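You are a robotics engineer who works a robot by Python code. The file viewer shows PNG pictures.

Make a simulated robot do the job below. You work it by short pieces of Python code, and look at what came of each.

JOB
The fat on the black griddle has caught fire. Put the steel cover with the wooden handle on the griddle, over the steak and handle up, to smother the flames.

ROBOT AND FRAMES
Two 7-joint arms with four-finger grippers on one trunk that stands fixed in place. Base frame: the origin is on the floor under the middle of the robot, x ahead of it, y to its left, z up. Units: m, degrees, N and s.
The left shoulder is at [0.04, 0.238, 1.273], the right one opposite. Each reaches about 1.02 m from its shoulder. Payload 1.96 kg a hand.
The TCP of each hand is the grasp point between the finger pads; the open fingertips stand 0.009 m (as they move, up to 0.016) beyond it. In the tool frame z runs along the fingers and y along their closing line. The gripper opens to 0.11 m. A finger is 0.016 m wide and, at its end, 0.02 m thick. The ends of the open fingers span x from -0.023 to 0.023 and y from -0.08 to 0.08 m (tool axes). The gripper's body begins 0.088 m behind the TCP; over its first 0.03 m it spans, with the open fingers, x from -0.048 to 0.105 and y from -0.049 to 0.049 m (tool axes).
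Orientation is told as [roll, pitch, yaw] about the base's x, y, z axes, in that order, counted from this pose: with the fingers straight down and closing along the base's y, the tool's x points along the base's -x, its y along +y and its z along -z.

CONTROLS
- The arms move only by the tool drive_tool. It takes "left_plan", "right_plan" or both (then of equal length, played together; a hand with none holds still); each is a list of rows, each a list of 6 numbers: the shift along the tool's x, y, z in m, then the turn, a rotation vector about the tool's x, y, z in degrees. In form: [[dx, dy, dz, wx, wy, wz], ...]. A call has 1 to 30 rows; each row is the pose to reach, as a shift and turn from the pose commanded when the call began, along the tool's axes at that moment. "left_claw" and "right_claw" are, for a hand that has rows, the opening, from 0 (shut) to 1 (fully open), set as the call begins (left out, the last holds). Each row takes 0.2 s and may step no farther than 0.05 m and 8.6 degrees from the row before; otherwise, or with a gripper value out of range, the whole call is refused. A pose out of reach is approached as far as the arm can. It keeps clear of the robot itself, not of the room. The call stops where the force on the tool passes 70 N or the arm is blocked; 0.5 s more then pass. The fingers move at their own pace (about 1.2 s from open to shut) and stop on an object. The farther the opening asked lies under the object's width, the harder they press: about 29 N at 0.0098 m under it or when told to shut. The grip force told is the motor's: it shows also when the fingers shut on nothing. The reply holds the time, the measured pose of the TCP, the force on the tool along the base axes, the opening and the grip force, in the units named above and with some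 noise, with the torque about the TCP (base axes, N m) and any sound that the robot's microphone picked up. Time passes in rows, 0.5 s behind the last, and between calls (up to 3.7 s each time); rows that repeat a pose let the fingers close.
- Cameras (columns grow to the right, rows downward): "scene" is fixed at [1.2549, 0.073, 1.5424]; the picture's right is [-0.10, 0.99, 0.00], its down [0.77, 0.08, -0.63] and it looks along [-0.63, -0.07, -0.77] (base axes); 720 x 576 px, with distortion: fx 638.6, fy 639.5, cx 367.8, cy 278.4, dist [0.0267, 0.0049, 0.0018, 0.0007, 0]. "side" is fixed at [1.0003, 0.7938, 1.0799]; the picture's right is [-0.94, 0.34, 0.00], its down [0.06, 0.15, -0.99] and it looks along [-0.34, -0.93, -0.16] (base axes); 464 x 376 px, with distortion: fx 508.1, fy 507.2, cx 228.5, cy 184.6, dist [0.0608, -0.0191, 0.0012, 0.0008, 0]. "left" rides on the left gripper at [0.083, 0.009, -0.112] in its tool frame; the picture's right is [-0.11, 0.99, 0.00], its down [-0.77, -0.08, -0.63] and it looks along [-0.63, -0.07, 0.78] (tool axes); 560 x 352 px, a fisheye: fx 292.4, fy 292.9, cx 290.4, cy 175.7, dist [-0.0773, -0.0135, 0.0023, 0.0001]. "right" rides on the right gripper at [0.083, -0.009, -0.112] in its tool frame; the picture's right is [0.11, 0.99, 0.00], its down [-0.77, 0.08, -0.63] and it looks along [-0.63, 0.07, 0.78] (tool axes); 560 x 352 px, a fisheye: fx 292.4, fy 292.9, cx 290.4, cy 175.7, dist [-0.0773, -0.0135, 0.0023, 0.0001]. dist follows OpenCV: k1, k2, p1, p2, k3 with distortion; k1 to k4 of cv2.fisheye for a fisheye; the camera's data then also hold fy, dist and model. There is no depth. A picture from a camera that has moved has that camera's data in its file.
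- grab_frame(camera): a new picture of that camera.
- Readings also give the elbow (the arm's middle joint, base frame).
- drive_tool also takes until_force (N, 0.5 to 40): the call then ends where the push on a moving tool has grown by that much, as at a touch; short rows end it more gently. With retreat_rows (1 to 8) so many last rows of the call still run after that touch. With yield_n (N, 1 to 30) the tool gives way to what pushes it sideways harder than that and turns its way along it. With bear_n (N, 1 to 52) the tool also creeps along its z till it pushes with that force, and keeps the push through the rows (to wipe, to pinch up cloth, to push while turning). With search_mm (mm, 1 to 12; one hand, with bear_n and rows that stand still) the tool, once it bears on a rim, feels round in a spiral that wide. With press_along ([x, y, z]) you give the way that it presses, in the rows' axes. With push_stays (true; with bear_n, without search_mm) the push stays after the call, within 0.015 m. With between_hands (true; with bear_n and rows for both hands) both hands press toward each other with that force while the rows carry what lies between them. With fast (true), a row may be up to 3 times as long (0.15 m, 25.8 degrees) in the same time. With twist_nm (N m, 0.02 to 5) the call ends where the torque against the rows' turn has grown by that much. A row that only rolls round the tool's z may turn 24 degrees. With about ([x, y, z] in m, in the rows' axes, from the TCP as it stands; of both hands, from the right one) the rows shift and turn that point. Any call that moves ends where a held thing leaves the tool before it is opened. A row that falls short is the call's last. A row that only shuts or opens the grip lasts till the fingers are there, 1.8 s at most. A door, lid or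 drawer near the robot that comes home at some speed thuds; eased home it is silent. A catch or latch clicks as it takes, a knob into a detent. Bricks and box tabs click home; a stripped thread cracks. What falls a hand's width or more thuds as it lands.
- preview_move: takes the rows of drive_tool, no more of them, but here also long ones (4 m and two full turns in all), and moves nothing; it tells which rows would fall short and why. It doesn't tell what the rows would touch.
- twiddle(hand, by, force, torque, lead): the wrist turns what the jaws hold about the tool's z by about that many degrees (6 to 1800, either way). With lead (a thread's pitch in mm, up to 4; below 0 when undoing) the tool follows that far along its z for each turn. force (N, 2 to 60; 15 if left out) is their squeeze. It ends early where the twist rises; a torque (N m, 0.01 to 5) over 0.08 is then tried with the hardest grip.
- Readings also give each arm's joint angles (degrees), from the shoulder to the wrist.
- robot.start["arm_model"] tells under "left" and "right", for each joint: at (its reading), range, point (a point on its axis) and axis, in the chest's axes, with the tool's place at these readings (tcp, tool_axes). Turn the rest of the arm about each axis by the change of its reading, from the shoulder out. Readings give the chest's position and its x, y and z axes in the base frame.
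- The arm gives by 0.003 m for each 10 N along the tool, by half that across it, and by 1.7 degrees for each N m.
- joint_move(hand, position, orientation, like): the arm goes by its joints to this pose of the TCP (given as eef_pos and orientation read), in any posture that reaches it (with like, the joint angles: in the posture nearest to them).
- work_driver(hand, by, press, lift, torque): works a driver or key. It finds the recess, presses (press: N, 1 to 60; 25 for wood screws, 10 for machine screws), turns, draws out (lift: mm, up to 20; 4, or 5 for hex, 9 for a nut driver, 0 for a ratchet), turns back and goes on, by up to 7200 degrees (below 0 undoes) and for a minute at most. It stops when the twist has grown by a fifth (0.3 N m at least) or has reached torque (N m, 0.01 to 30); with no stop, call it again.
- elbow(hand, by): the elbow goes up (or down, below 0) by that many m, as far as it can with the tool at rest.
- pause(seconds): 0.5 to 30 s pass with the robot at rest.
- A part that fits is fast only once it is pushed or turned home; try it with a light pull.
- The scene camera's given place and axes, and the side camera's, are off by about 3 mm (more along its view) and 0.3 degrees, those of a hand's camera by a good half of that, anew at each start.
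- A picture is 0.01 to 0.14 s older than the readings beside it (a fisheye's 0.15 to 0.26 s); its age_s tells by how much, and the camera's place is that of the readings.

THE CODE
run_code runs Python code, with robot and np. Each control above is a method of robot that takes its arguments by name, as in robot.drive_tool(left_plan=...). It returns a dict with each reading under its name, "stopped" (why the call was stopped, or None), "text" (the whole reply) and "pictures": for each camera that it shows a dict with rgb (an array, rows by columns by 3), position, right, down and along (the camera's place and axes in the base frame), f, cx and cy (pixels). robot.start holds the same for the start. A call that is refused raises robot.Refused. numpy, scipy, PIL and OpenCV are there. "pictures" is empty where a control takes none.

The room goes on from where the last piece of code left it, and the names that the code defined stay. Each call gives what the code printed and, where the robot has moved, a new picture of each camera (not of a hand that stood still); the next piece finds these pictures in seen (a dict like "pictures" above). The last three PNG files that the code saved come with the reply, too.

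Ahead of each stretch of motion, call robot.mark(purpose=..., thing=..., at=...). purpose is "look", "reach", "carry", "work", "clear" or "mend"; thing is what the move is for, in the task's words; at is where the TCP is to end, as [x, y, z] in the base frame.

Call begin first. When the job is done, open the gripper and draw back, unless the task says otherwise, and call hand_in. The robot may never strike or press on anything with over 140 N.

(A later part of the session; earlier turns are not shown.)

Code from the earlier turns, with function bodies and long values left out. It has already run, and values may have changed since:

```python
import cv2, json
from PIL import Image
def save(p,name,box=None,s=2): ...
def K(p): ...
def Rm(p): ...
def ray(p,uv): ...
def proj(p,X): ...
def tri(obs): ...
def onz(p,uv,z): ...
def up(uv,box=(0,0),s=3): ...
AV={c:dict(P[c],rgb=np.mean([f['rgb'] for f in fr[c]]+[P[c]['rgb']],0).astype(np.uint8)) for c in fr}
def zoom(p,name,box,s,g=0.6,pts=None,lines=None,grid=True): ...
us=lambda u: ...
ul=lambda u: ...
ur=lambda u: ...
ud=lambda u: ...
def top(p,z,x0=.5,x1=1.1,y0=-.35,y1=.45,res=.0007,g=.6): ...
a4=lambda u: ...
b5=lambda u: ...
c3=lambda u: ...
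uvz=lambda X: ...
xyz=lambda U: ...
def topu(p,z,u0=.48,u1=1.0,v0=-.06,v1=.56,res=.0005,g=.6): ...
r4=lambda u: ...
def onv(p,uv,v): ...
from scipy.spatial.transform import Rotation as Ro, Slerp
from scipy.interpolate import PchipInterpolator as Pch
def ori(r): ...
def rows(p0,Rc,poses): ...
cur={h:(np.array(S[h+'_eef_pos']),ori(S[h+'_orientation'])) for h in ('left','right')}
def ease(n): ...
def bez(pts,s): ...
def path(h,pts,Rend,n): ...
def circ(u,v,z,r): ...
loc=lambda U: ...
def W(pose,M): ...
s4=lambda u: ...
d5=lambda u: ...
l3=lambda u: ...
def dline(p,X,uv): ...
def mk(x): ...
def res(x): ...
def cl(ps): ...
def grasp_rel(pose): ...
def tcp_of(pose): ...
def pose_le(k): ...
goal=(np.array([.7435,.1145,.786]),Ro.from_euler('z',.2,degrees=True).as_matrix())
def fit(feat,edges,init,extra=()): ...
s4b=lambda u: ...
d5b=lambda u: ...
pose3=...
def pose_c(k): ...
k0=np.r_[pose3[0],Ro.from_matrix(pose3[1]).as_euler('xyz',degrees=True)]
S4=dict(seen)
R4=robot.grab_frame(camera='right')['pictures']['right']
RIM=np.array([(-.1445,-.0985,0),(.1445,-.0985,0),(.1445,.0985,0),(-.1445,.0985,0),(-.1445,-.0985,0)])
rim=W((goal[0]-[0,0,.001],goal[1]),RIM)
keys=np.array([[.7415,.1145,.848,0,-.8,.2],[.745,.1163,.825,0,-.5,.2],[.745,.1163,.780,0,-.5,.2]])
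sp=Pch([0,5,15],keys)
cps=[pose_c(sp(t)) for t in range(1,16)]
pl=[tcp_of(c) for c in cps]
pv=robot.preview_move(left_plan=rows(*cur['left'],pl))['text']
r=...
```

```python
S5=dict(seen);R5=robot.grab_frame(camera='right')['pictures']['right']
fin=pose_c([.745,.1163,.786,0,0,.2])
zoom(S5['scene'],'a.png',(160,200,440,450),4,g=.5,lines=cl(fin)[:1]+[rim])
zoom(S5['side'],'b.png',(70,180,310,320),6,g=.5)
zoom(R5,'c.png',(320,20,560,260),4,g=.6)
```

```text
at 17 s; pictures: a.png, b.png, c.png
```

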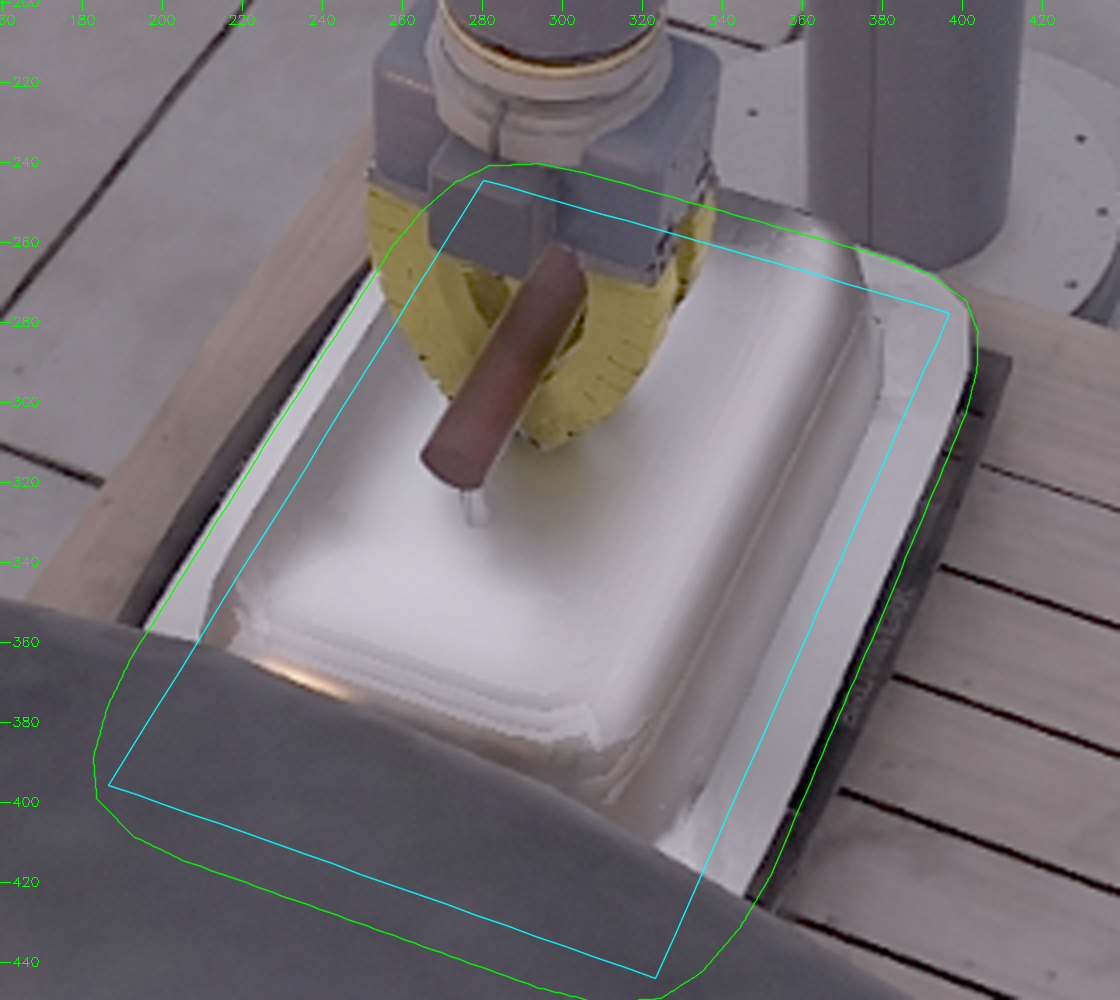

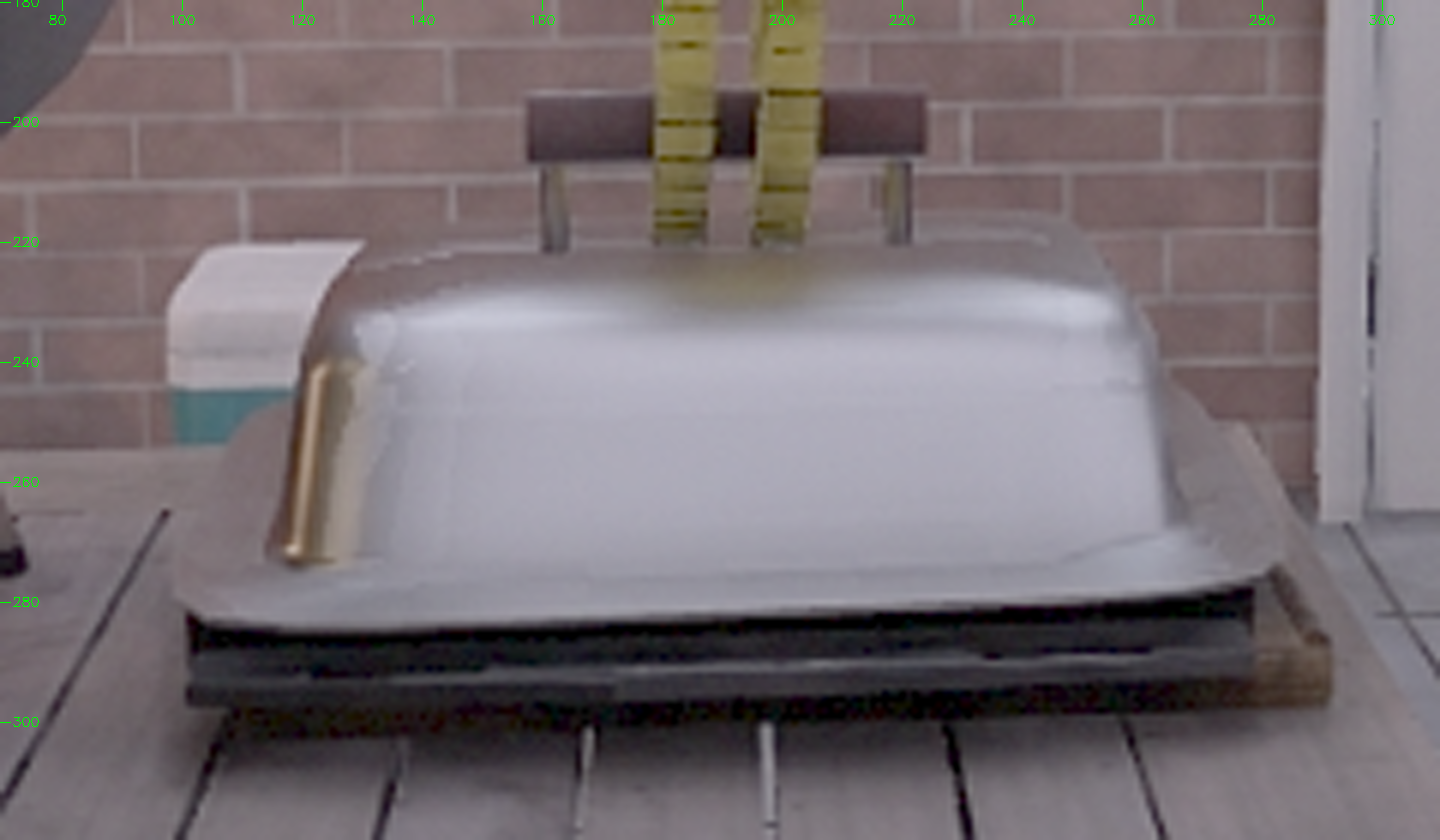

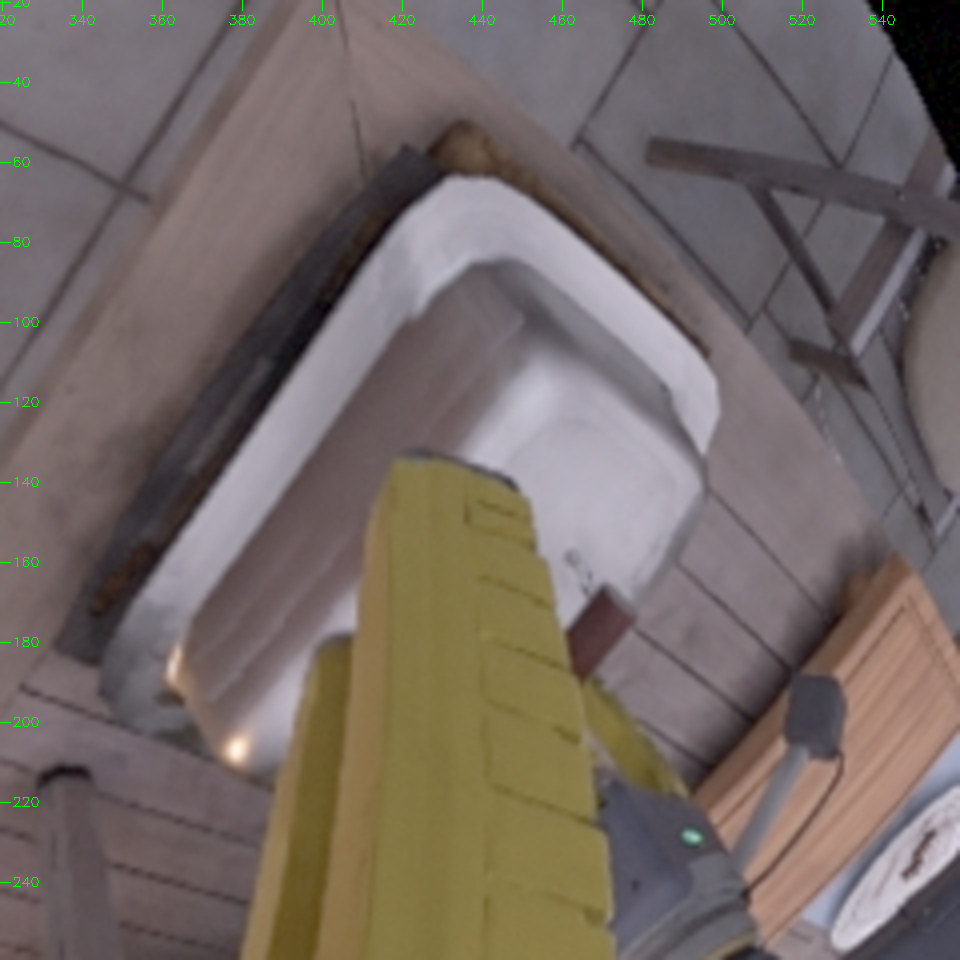

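```python
p0=pl[-1][0].copy();p0[2]=r['left_eef_pos'][2];Rc=pl[-1][1];cur['left']=(p0,Rc)
first=[(p0+[0,0,dz],Rc) for dz in (0,.0003,.002,.004,.007)]
end=np.array([.58,.10,1.05]);Re=ori([0,-3,-8])
cur['left']=first[-1]
rest=path('left',[p0+[0,0,.10],p0+[-.02,.02,.17],end],Re,11)
pl2=first+rest
pv=robot.preview_move(left_plan=rows(p0,Rc,pl2))['text'];print(pv)
if 'every row' in pv:
    robot.mark(purpose='clear',thing='steel cover',at=list(map(float,end)))
    r=robot.drive_tool(left_plan=rows(p0,Rc,pl2),left_claw=.6);cur['left']=pl2[-1];print(r['text'])
```

```text
every row is in reach
t: 21.4
left_eef_pos: [0.5792, 0.0969, 1.0501]
left_orientation: [-0.1, -3.2, -7.9]
left_ft_force: [-0.5, -0.4, -0.4]
left_torque: [0.01, -0.03, 0.0]
left_width: 0.0667
left_gripper_force: 2.1
left_joint angles: [75.7, 26.4, -69.0, 103.5, 126.7, -133.4, 113.9]
left_elbow: [0.4423, 0.408, 1.1822]
right_eef_pos: [0.5999, -0.3614, 1.0792]
right_orientation: [0.0, 0.0, 3.9]
right_ft_force: [0.6, 0.5, -1.2]
right_torque: [0.0, 0.01, 0.0]
right_width: 0.11
right_gripper_force: 0.1
right_joint angles: [95.5, 53.5, -93.0, 97.1, 129.4, -110.9, 75.6]
right_elbow: [0.3271, -0.5752, 1.3003]
left joints allow a turn about the tool's z of: [300.0, -110.0]
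chest position: [-0.0006, -0.0002, 1.2721]
chest axes: [[1.0, -0.0001, 0.0001], [0.0001, 1.0, -0.0001], [-0.0001, 0.0001, 1.0]]
at 21 s; pictures: scene, left, side
```

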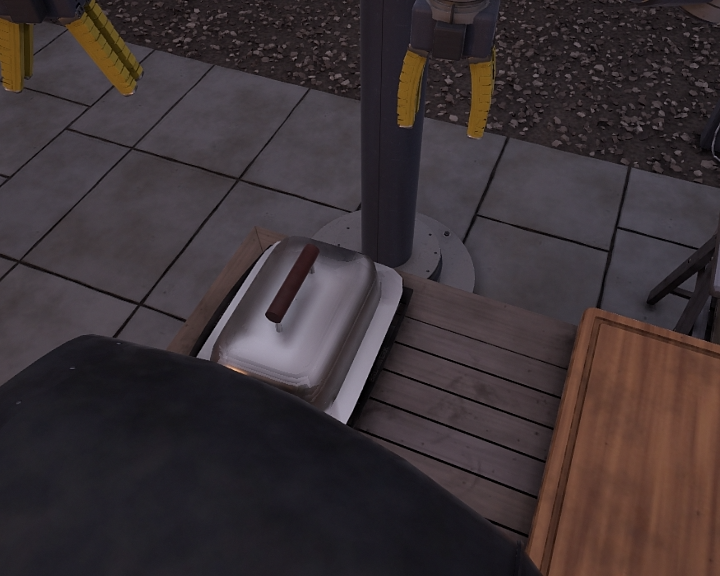

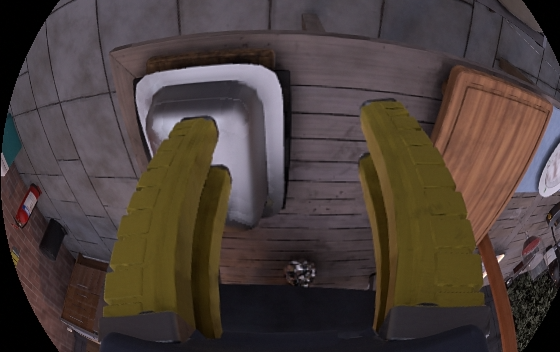

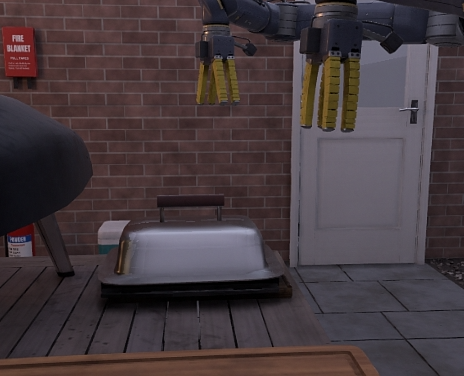

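```python
S6=dict(seen)
Image.fromarray(np.hstack([topu(S6[c],.786,.52,1.0,-.06,.30,.0005,.5) for c in ('scene','left')])).save('a.png')
def gr(p):
    g=cv2.cvtColor(p['rgb'],cv2.COLOR_RGB2GRAY);return cv2.createCLAHE(3,(8,8)).apply(g)
a,b=gr(AV['scene']),gr(S6['scene'])
Image.fromarray(cv2.resize(np.dstack([a,b,b]),None,fx=2,fy=2)).save('b.png')
zoom(S6['side'],'c.png',(0,170,400,376),4,g=.5)
```

```text
at 21 s; pictures: a.png, b.png, c.png
```

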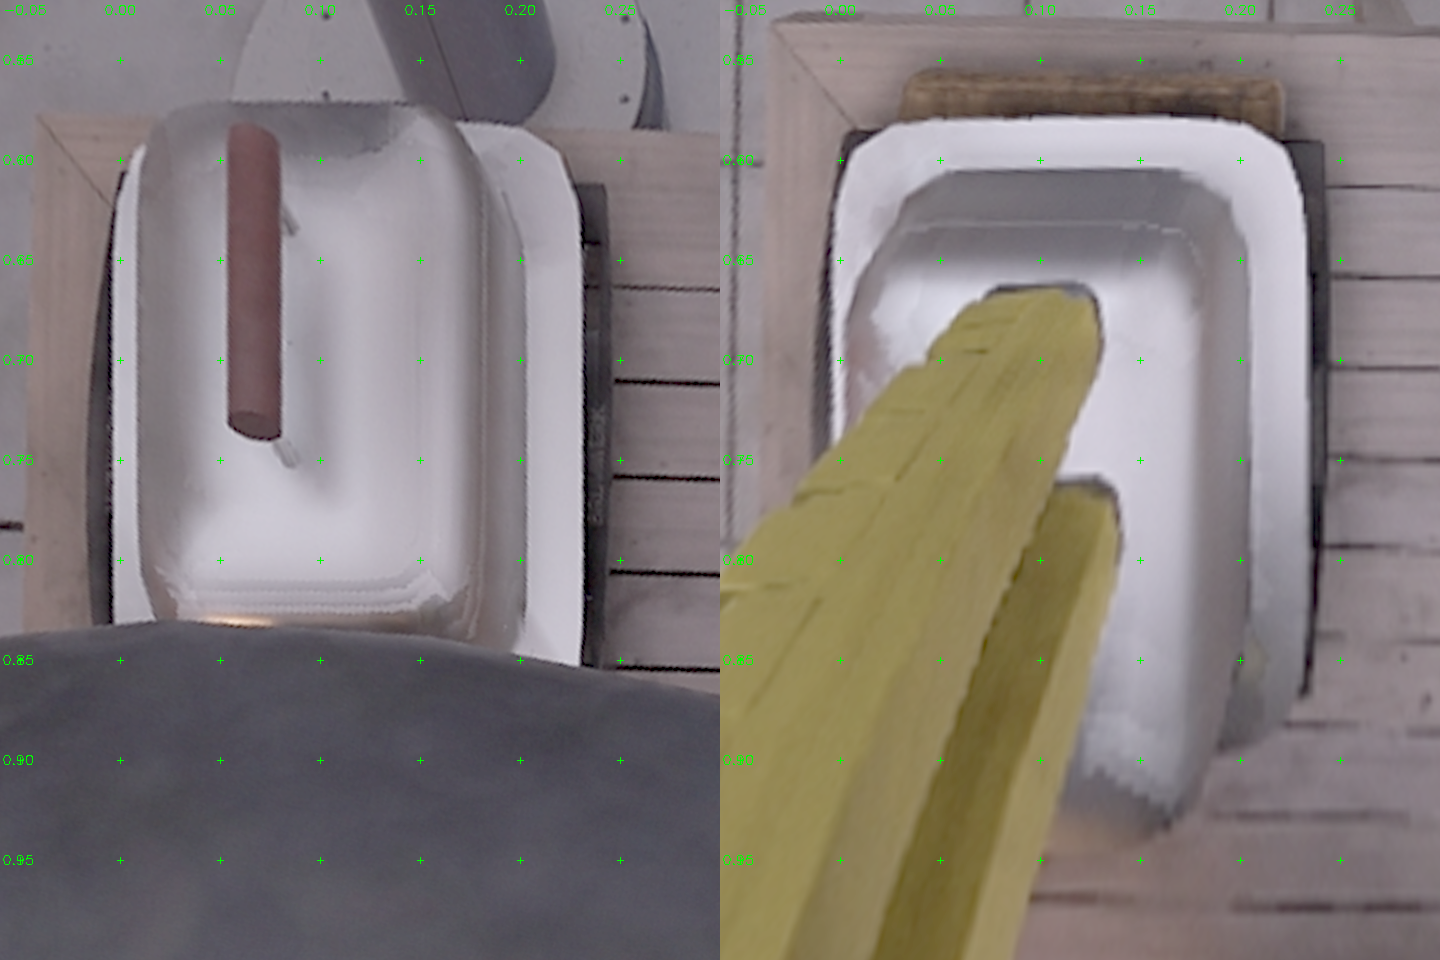

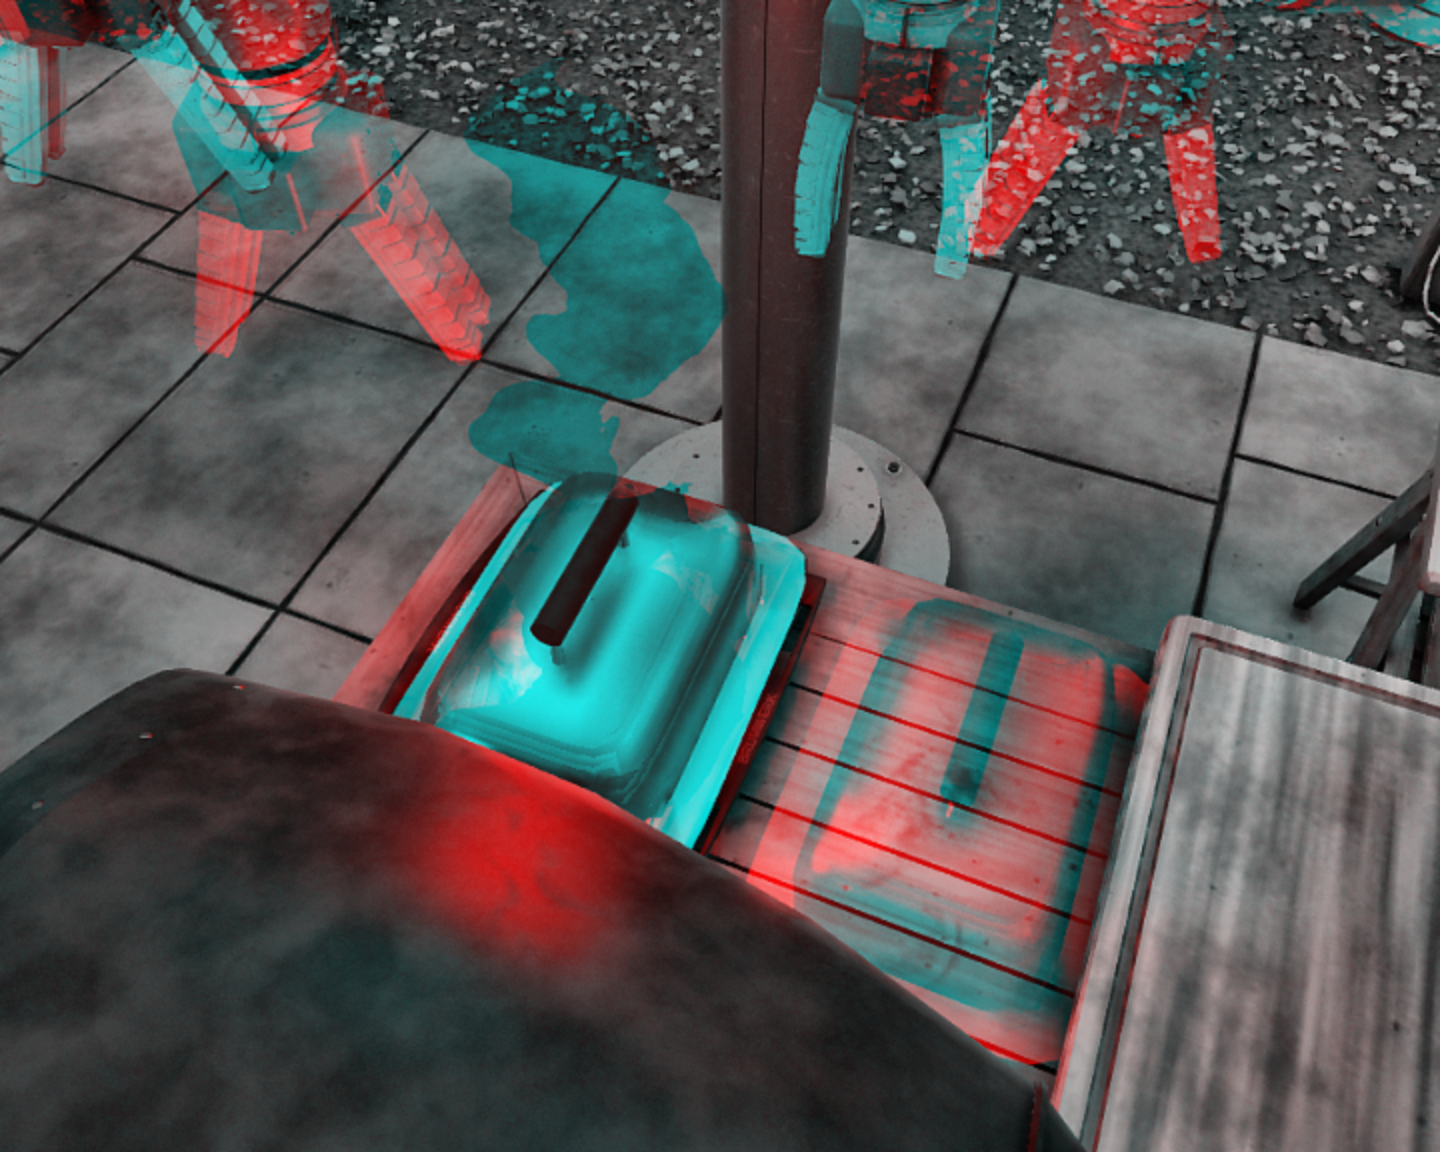

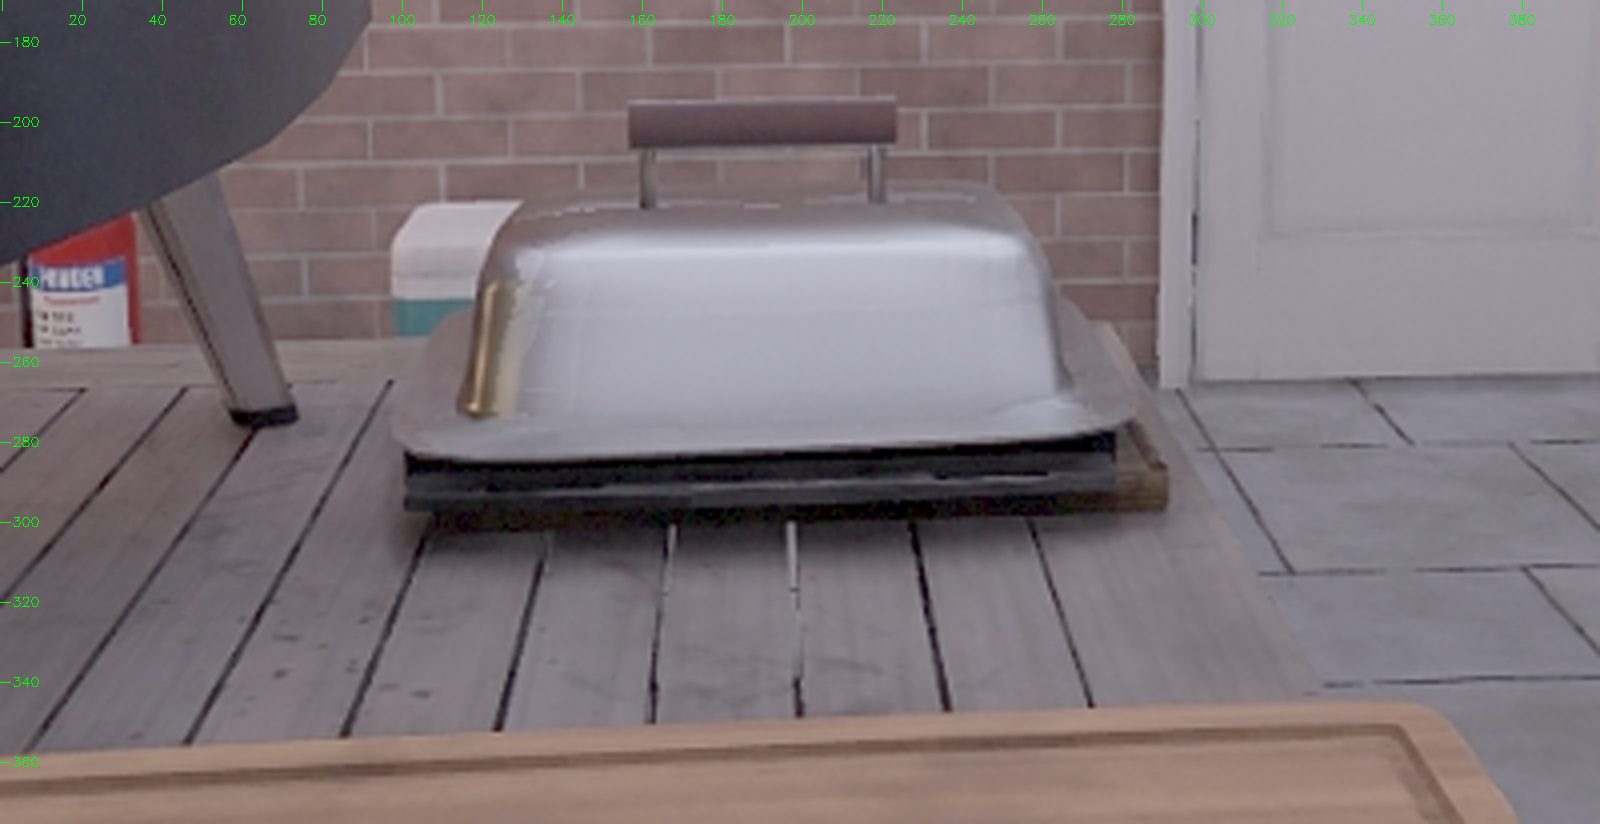

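Request:
hand_in()

```text
Handed in.
```

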